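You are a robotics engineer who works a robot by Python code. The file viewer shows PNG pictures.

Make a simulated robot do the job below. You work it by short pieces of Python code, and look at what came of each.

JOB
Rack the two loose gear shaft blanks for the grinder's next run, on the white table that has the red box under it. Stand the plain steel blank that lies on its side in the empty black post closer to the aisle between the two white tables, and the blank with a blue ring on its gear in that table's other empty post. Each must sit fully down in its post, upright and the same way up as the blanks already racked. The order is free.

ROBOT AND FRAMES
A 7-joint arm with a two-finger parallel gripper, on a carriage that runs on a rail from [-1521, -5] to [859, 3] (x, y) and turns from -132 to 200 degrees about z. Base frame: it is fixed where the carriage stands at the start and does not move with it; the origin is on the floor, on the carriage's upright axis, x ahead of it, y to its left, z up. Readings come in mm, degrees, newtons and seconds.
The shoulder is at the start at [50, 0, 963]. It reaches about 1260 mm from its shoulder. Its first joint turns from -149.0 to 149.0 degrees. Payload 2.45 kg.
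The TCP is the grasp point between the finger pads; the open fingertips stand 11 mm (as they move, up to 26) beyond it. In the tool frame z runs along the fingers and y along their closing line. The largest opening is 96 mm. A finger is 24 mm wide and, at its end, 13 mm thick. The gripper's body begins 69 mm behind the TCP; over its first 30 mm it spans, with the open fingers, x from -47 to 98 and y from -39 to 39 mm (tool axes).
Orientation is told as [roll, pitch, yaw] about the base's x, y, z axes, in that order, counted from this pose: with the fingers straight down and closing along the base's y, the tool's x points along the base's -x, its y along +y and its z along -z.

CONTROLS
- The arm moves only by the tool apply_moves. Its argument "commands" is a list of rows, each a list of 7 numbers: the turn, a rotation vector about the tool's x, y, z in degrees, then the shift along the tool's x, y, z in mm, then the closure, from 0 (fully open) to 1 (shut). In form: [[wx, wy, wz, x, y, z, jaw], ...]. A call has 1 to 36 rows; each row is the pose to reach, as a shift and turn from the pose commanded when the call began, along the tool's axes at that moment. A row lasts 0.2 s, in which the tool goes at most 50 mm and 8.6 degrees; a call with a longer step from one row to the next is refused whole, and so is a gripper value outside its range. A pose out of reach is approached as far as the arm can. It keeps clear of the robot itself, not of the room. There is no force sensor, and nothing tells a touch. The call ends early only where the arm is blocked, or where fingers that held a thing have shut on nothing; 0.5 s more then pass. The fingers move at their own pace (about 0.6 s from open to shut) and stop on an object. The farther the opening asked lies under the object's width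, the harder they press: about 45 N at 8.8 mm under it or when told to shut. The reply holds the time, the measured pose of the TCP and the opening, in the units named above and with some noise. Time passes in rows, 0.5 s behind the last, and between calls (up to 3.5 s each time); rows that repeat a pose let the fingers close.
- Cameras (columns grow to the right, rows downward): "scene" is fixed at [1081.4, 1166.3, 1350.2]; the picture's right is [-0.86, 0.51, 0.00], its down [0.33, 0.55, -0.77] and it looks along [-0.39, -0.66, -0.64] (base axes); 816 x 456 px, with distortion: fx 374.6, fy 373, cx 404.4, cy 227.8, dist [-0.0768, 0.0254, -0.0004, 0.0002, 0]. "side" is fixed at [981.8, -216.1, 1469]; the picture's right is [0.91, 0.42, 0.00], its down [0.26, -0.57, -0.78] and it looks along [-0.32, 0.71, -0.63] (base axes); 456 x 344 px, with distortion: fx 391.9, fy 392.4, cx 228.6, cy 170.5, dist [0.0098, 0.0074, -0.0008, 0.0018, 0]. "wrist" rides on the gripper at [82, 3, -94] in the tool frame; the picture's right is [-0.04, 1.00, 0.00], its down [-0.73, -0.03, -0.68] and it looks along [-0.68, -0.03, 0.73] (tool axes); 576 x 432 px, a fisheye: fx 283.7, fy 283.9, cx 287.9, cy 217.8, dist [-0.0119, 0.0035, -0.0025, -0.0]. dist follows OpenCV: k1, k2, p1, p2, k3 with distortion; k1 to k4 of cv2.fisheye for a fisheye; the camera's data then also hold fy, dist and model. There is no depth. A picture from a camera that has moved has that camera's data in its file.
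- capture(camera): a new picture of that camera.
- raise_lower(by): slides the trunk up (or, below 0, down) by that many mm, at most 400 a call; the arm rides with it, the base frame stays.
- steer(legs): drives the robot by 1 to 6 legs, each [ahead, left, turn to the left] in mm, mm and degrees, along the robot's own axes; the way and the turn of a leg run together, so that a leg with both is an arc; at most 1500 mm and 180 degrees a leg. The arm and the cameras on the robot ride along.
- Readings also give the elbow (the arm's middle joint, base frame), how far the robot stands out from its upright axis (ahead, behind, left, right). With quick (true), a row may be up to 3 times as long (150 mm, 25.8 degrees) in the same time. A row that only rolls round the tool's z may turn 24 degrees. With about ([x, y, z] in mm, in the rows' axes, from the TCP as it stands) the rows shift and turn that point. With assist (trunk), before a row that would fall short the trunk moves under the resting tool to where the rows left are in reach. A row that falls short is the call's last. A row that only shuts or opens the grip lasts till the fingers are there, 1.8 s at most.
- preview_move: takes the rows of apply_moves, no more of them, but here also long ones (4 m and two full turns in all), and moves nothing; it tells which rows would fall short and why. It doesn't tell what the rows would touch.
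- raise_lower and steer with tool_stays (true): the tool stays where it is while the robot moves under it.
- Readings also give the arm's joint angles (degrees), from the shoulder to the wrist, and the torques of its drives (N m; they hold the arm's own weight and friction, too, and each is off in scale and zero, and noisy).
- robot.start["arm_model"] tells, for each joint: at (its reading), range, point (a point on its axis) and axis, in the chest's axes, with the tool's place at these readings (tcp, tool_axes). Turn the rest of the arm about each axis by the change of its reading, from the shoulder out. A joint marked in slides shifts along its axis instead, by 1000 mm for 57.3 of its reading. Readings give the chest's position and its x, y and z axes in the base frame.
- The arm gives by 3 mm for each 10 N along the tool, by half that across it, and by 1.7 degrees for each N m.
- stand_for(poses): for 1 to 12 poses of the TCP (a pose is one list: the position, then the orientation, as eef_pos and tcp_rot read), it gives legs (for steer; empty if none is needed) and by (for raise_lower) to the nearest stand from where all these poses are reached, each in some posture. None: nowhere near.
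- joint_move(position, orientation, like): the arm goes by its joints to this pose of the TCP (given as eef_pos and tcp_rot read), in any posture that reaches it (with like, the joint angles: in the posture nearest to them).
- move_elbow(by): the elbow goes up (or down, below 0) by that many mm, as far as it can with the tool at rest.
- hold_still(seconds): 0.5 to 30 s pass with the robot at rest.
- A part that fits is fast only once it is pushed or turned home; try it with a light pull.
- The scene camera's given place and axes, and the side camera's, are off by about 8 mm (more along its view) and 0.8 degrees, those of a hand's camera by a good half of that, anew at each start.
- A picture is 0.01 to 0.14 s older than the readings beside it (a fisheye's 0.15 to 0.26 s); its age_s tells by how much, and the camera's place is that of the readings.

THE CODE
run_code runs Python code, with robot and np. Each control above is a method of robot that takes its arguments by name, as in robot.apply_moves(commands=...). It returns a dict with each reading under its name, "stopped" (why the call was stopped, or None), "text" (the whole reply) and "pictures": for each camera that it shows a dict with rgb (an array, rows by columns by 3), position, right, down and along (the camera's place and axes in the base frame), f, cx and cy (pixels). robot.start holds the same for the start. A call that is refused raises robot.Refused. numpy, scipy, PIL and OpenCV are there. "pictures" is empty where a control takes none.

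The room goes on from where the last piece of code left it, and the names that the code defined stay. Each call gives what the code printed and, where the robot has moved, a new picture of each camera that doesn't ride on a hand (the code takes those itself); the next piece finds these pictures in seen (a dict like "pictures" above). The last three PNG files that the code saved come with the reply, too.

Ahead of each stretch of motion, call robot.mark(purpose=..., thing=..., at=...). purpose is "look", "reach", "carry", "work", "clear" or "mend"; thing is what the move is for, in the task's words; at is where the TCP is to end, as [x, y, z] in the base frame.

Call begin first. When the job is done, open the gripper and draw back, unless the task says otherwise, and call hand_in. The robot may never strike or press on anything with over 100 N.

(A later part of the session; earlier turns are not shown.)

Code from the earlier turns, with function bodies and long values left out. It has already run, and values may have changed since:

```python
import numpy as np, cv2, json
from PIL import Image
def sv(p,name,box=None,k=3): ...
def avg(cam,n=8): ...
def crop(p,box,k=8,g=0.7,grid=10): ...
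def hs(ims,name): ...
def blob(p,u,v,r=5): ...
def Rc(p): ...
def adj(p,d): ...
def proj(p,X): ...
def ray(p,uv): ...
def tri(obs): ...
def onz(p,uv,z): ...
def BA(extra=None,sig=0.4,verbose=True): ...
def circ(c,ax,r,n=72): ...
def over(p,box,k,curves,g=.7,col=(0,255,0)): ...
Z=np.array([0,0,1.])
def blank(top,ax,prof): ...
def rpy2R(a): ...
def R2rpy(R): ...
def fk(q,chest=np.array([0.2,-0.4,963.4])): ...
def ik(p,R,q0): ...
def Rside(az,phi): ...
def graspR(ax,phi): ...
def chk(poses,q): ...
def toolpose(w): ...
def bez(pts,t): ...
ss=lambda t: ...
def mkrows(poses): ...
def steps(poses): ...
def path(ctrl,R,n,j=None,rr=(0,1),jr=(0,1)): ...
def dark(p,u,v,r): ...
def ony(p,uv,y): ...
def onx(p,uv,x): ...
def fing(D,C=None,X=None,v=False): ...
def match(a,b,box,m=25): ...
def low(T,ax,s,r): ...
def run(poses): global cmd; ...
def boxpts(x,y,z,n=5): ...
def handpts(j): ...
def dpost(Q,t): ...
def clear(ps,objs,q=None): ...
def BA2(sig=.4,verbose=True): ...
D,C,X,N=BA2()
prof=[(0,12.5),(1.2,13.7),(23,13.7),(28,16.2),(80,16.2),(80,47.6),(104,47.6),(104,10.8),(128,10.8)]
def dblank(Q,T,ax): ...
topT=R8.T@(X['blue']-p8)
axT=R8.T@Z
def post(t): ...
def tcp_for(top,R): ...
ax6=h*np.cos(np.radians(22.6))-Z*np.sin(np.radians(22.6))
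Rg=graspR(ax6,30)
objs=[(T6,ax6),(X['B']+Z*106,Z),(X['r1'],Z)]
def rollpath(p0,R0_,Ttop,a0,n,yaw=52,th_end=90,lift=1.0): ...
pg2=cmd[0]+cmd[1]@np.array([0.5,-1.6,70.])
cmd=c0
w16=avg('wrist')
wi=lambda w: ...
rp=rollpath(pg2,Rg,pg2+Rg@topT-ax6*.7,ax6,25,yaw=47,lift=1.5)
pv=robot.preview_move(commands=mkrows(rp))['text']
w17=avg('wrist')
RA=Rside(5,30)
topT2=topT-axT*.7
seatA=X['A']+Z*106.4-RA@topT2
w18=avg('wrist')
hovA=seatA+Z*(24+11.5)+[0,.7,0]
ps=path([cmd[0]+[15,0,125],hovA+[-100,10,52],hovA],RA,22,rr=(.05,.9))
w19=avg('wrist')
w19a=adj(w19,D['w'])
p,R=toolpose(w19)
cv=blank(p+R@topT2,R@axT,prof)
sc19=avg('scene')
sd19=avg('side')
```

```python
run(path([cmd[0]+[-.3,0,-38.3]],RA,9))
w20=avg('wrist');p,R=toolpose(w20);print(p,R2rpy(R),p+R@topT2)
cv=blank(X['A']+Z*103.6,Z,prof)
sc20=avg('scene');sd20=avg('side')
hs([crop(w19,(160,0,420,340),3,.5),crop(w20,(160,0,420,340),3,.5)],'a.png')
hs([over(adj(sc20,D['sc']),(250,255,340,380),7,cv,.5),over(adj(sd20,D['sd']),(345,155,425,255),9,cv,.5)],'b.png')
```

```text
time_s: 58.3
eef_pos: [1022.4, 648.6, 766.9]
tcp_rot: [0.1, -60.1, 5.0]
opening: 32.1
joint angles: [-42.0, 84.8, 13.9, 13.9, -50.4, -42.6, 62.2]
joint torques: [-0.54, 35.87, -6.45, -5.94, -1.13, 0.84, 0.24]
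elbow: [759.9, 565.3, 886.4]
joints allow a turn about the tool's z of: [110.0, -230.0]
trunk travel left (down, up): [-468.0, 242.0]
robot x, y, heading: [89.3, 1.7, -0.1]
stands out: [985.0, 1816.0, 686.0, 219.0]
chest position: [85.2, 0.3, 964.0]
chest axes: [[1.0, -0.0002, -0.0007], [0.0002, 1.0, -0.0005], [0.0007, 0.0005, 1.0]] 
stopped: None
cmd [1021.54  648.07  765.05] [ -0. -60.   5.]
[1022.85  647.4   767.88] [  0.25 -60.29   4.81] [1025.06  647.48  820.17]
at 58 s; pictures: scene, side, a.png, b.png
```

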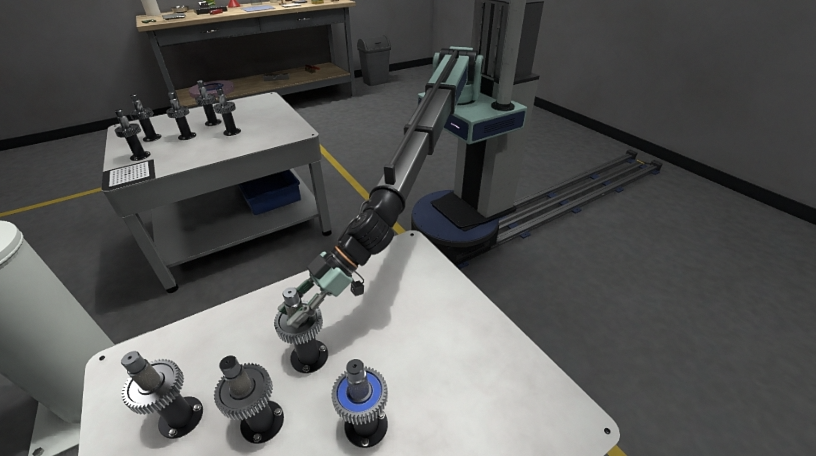

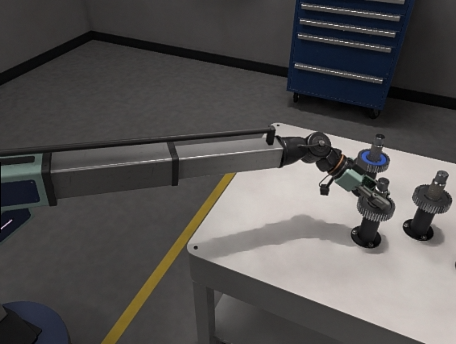

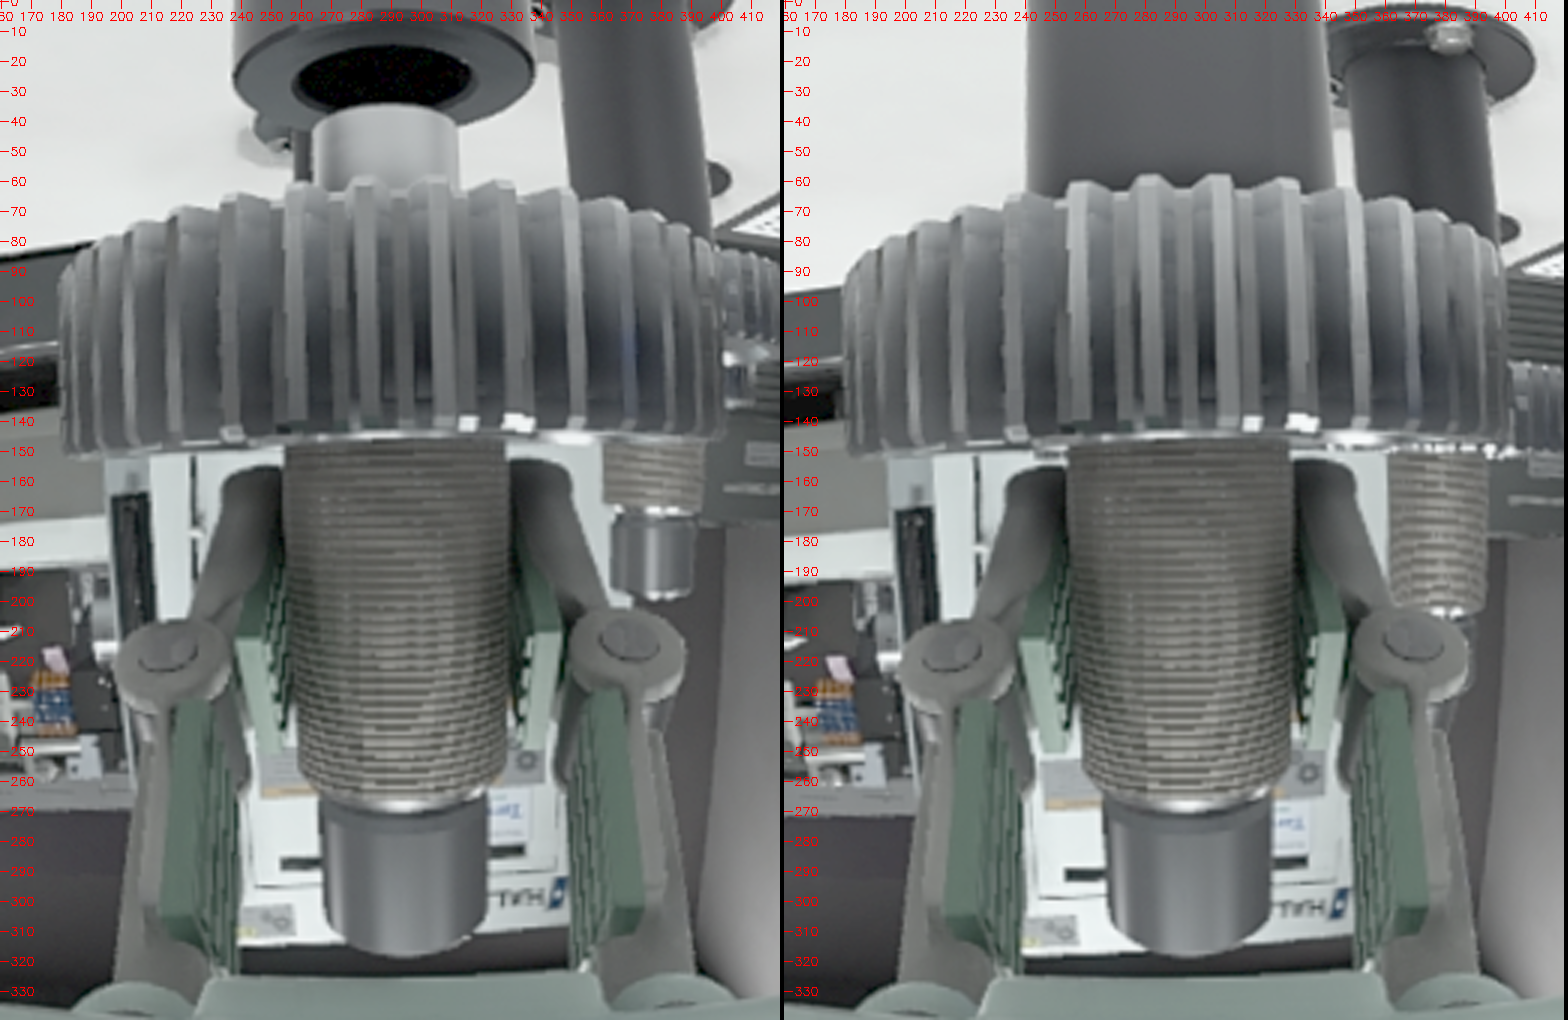

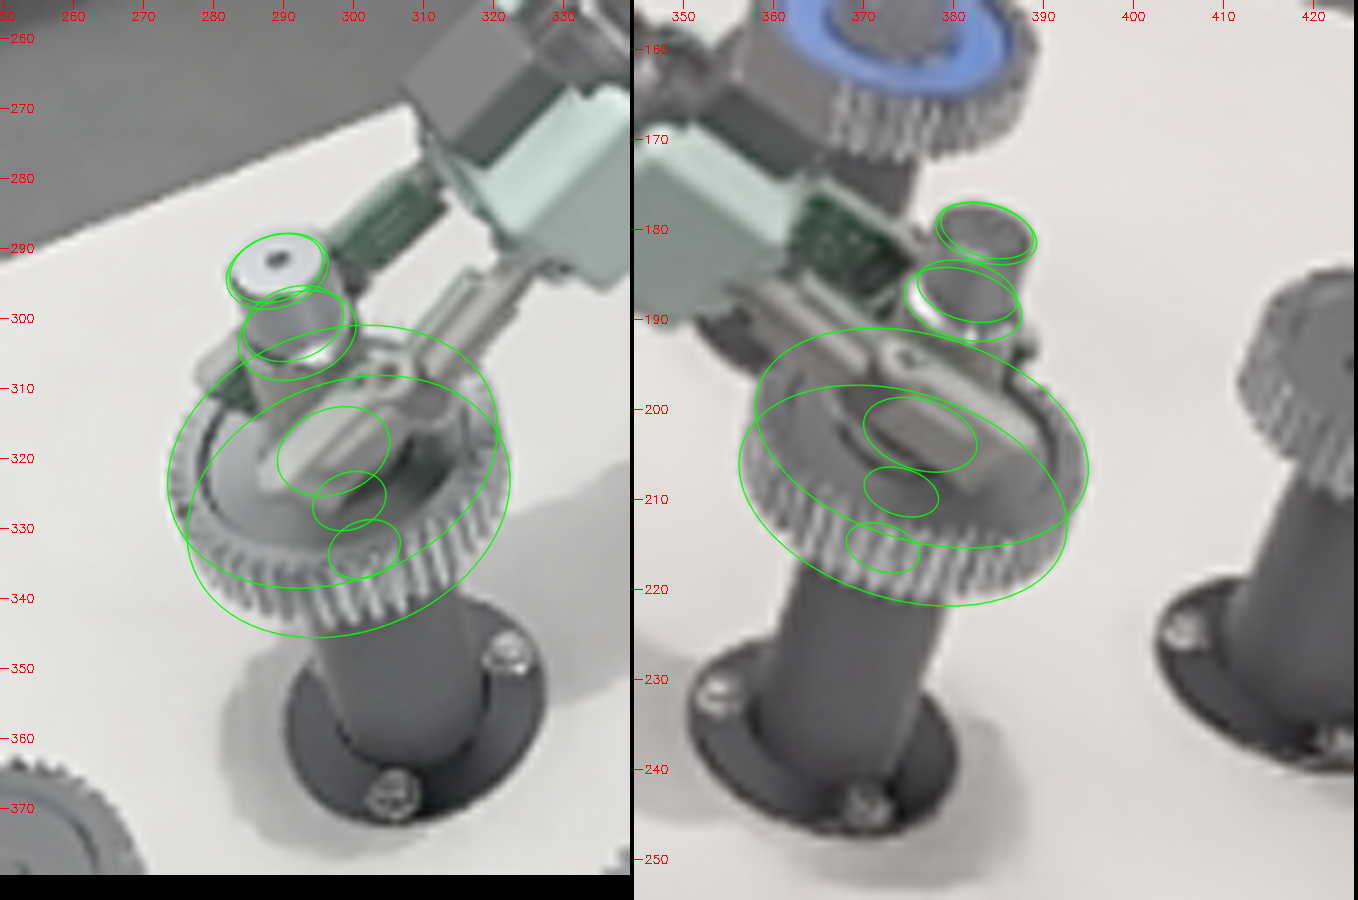

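```python
back=cmd[0]-RA[:,2]*150+Z*25
robot.mark(purpose='clear',thing='plain steel blank, seated in its post',at=list(map(float,back)))
jaw=0.0
run([(cmd[0],cmd[1],0.0)]+path([cmd[0]-RA[:,2]*75+Z*3,back],RA,8))
w21=avg('wrist');w21a=adj(w21,D['w']);sc21=adj(avg('scene'),D['sc']);sd21=adj(avg('side'),D['sd'])
cv=[]
for t in [X['A'],X['B'],X['r1'],X['r2']]: cv+=blank(np.r_[t[:2],818.5],Z,[prof[0],prof[5],prof[6]])
hs([over(sc21,(110,275,400,456),5,cv,.6)],'a.png')
hs([over(sd21,(345,125,456,255),7,cv,.6),over(w21a,(200,0,520,200),3,cv,.6)],'b.png')
Image.fromarray(np.ascontiguousarray(crop(w20,(0,0,576,300),3,.6,0)[::-1,::-1])).save('c.png')
for nm,uv,t in [('plain',(289,292),X['A']),('blue',(355,365),X['B'])]:
    b=blob(sc21,*uv,3);d=ray(sc21,b);o=sc21['position'];k=((t-o)[:2]@d[:2])/(d[:2]@d[:2]);print(nm,b,o+k*d)
b=blob(sc21,129,357,3);print(b,X['r1'],X['r2'])
```

```text
time_s: 62.0
eef_pos: [890.5, 635.9, 863.1]
tcp_rot: [-0.1, -60.2, 5.2]
opening: 95.7
joint angles: [-47.4, 90.6, 10.9, 10.9, -49.3, -50.4, 60.8]
joint torques: [0.38, 25.64, 1.29, -0.27, -0.81, 0.6, 0.28]
elbow: [634.4, 546.7, 969.2]
joints allow a turn about the tool's z of: [110.0, -230.0]
trunk travel left (down, up): [-468.0, 242.0]
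robot x, y, heading: [89.3, 1.7, -0.1]
stands out: [985.0, 1816.0, 703.0, 219.0]
chest position: [84.8, -0.1, 963.4]
chest axes: [[1.0, -0.0001, 0.0], [0.0001, 1.0, 0.0], [0.0, 0.0, 1.0]] 
stopped: None
cmd [892.13 636.75 865.05] [  0. -60.   5.]
plain (np.float64(289.25), np.float64(291.79)) [1023.36  647.69  819.6 ]
blue (np.float64(354.51), np.float64(365.51)) [984.39 853.14 819.77]
(np.float64(129.31), np.float64(357.21)) [1158.67  740.04  817.38] [1301.54  646.74  817.32]
at 62 s; pictures: scene, side, a.png, b.png, c.png
```

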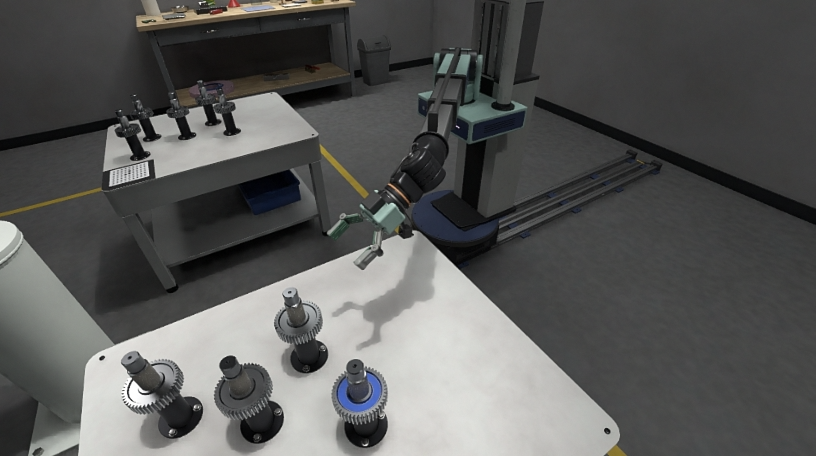

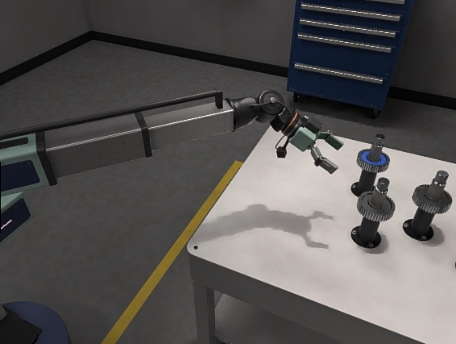

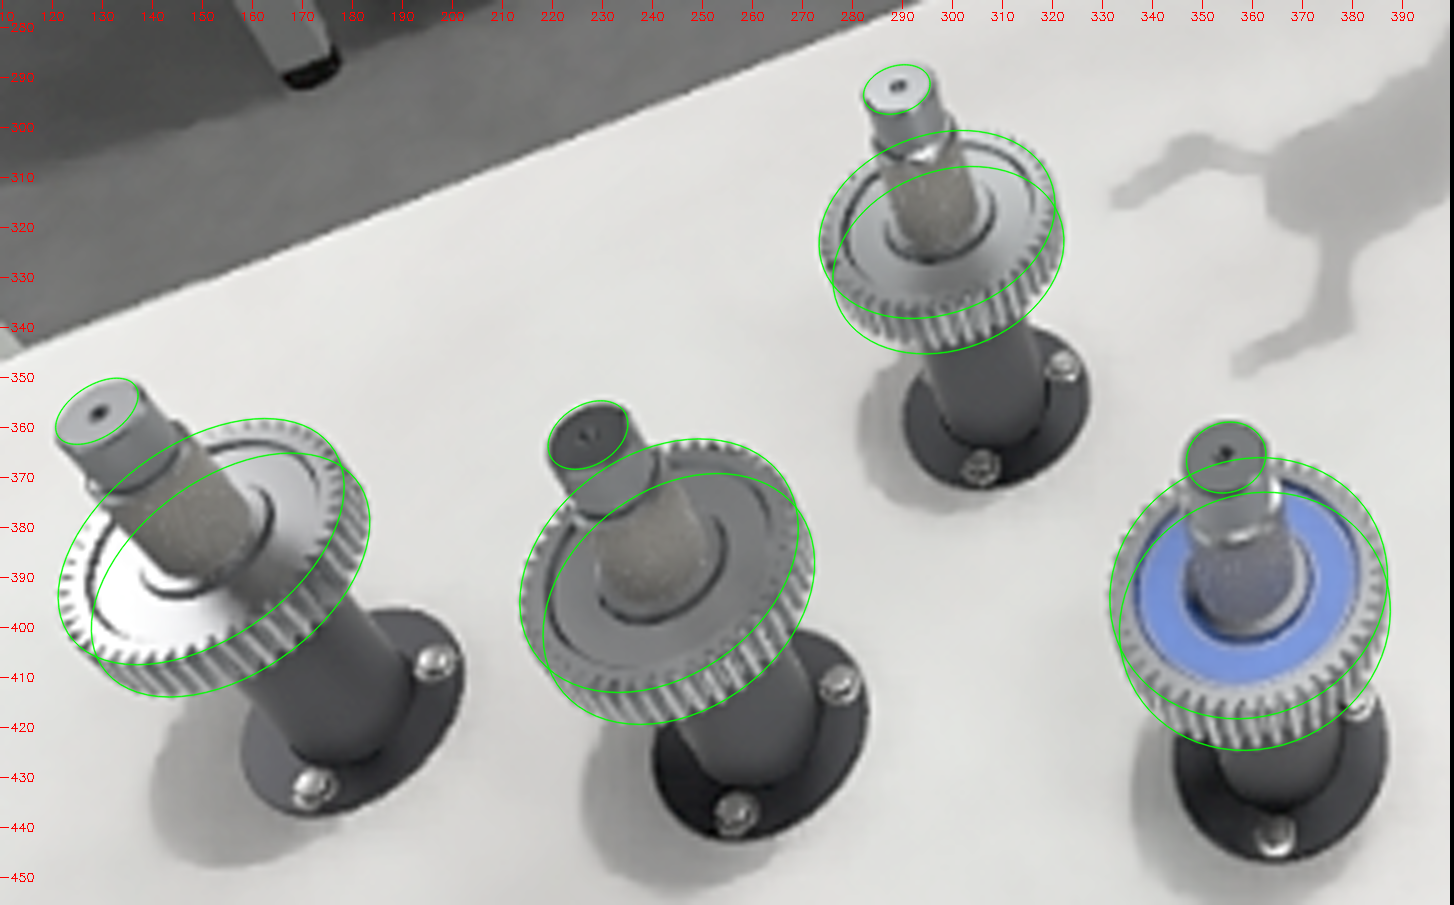

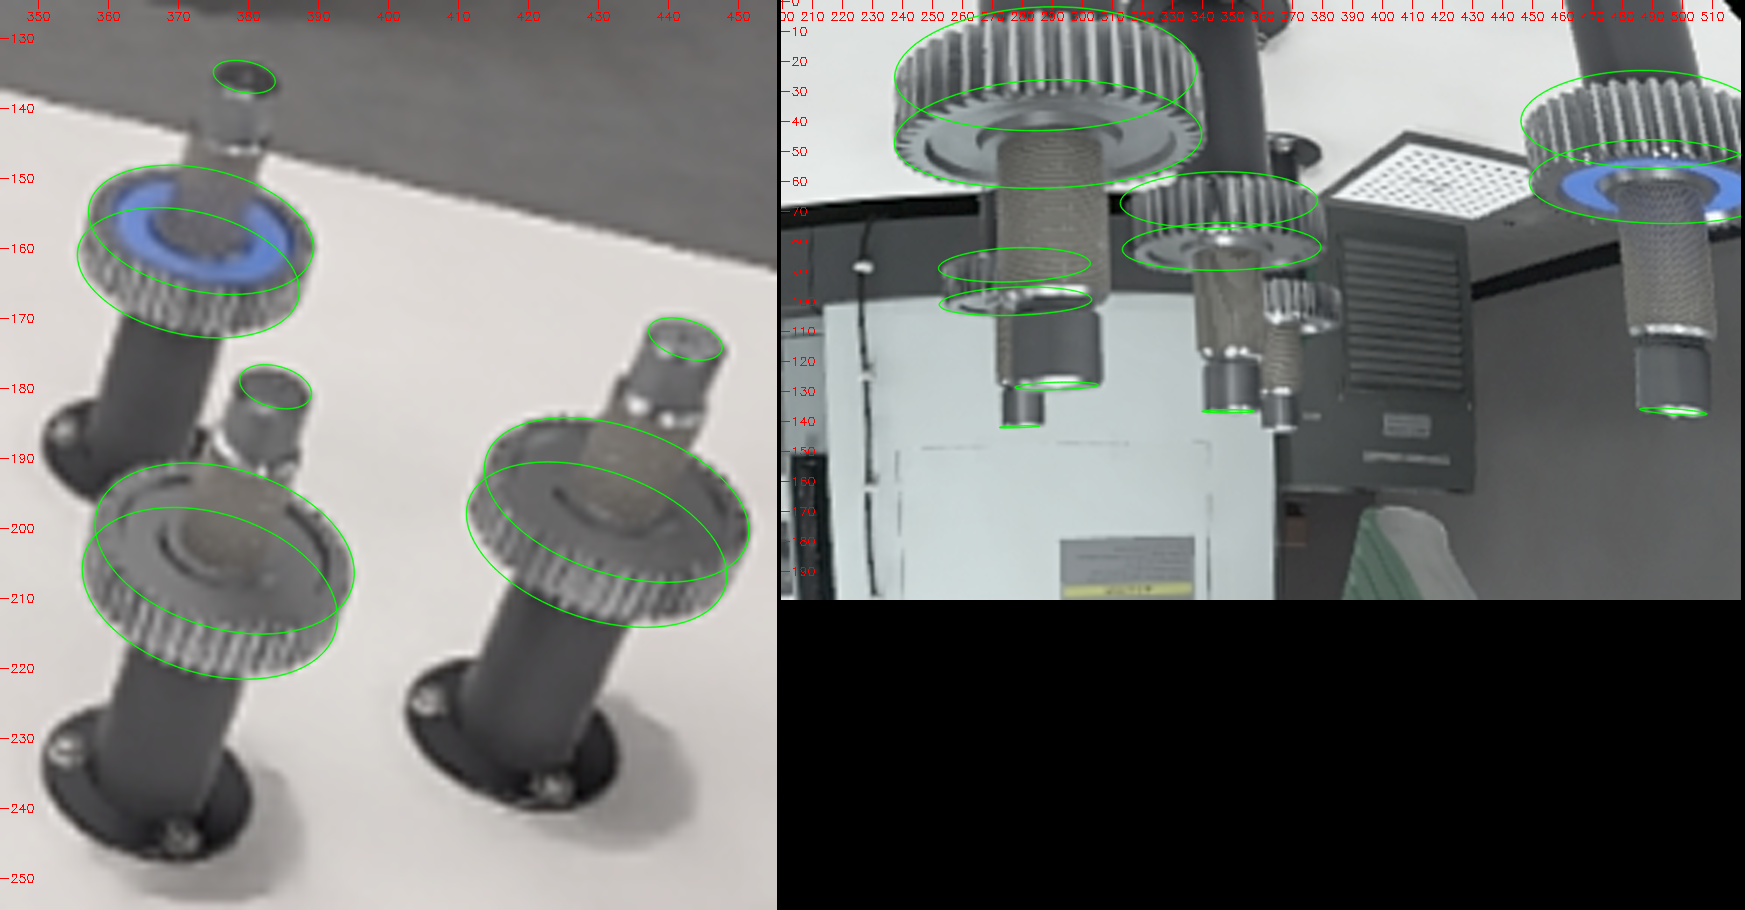

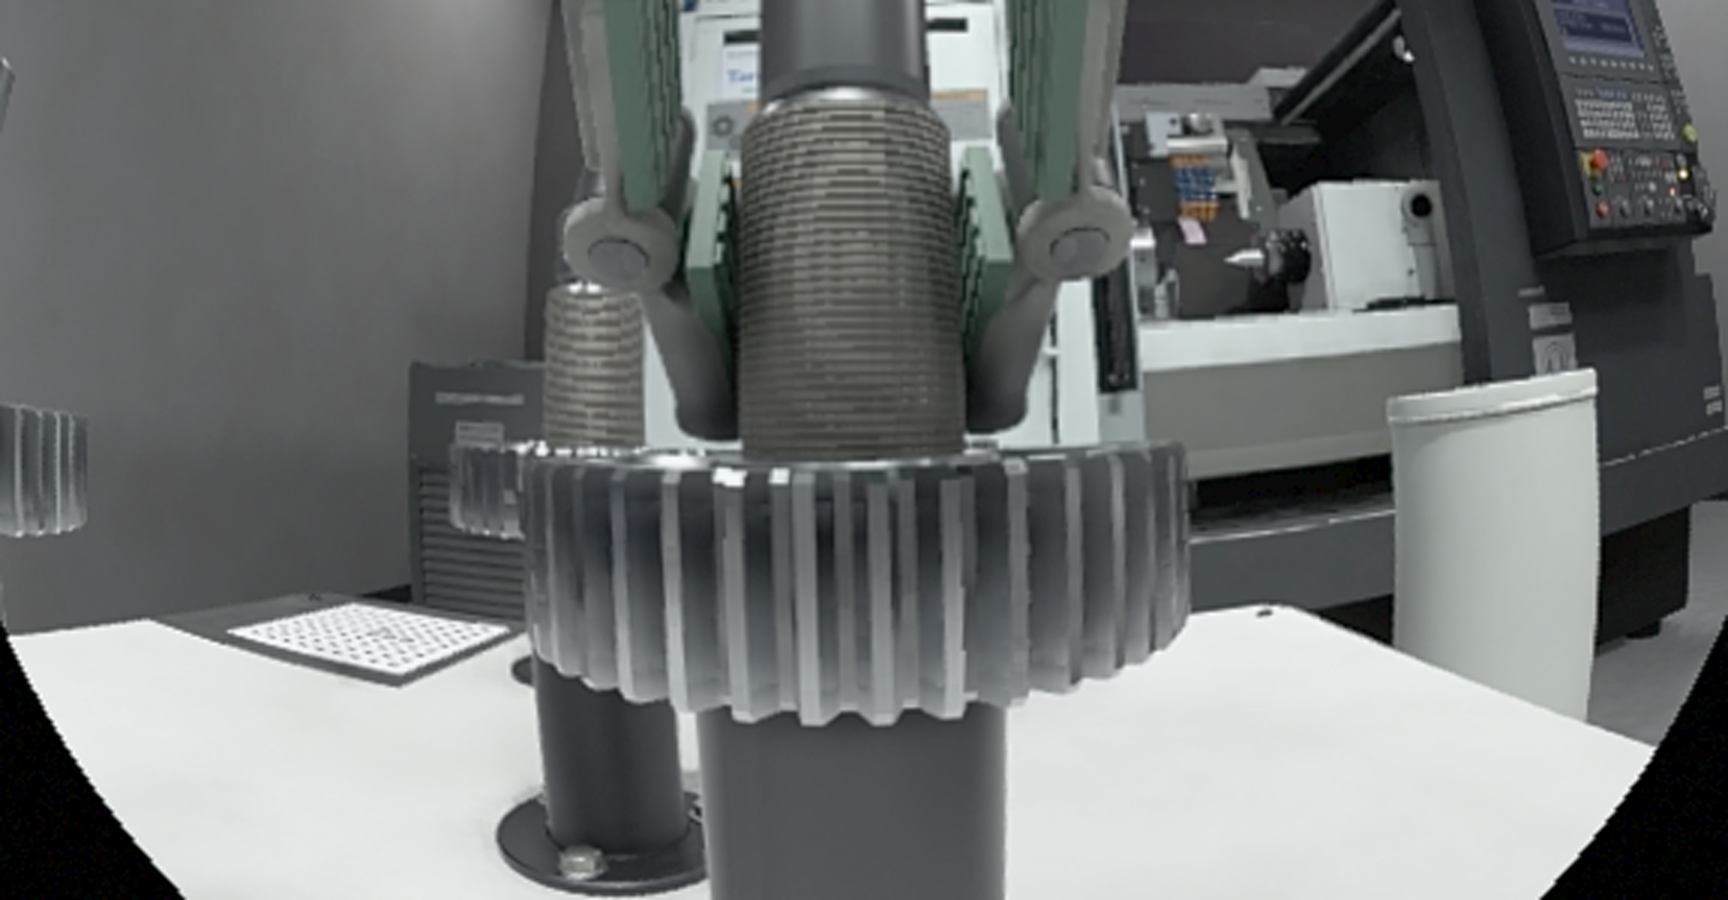

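Request:
hand_in()

```text
Handed in.
```

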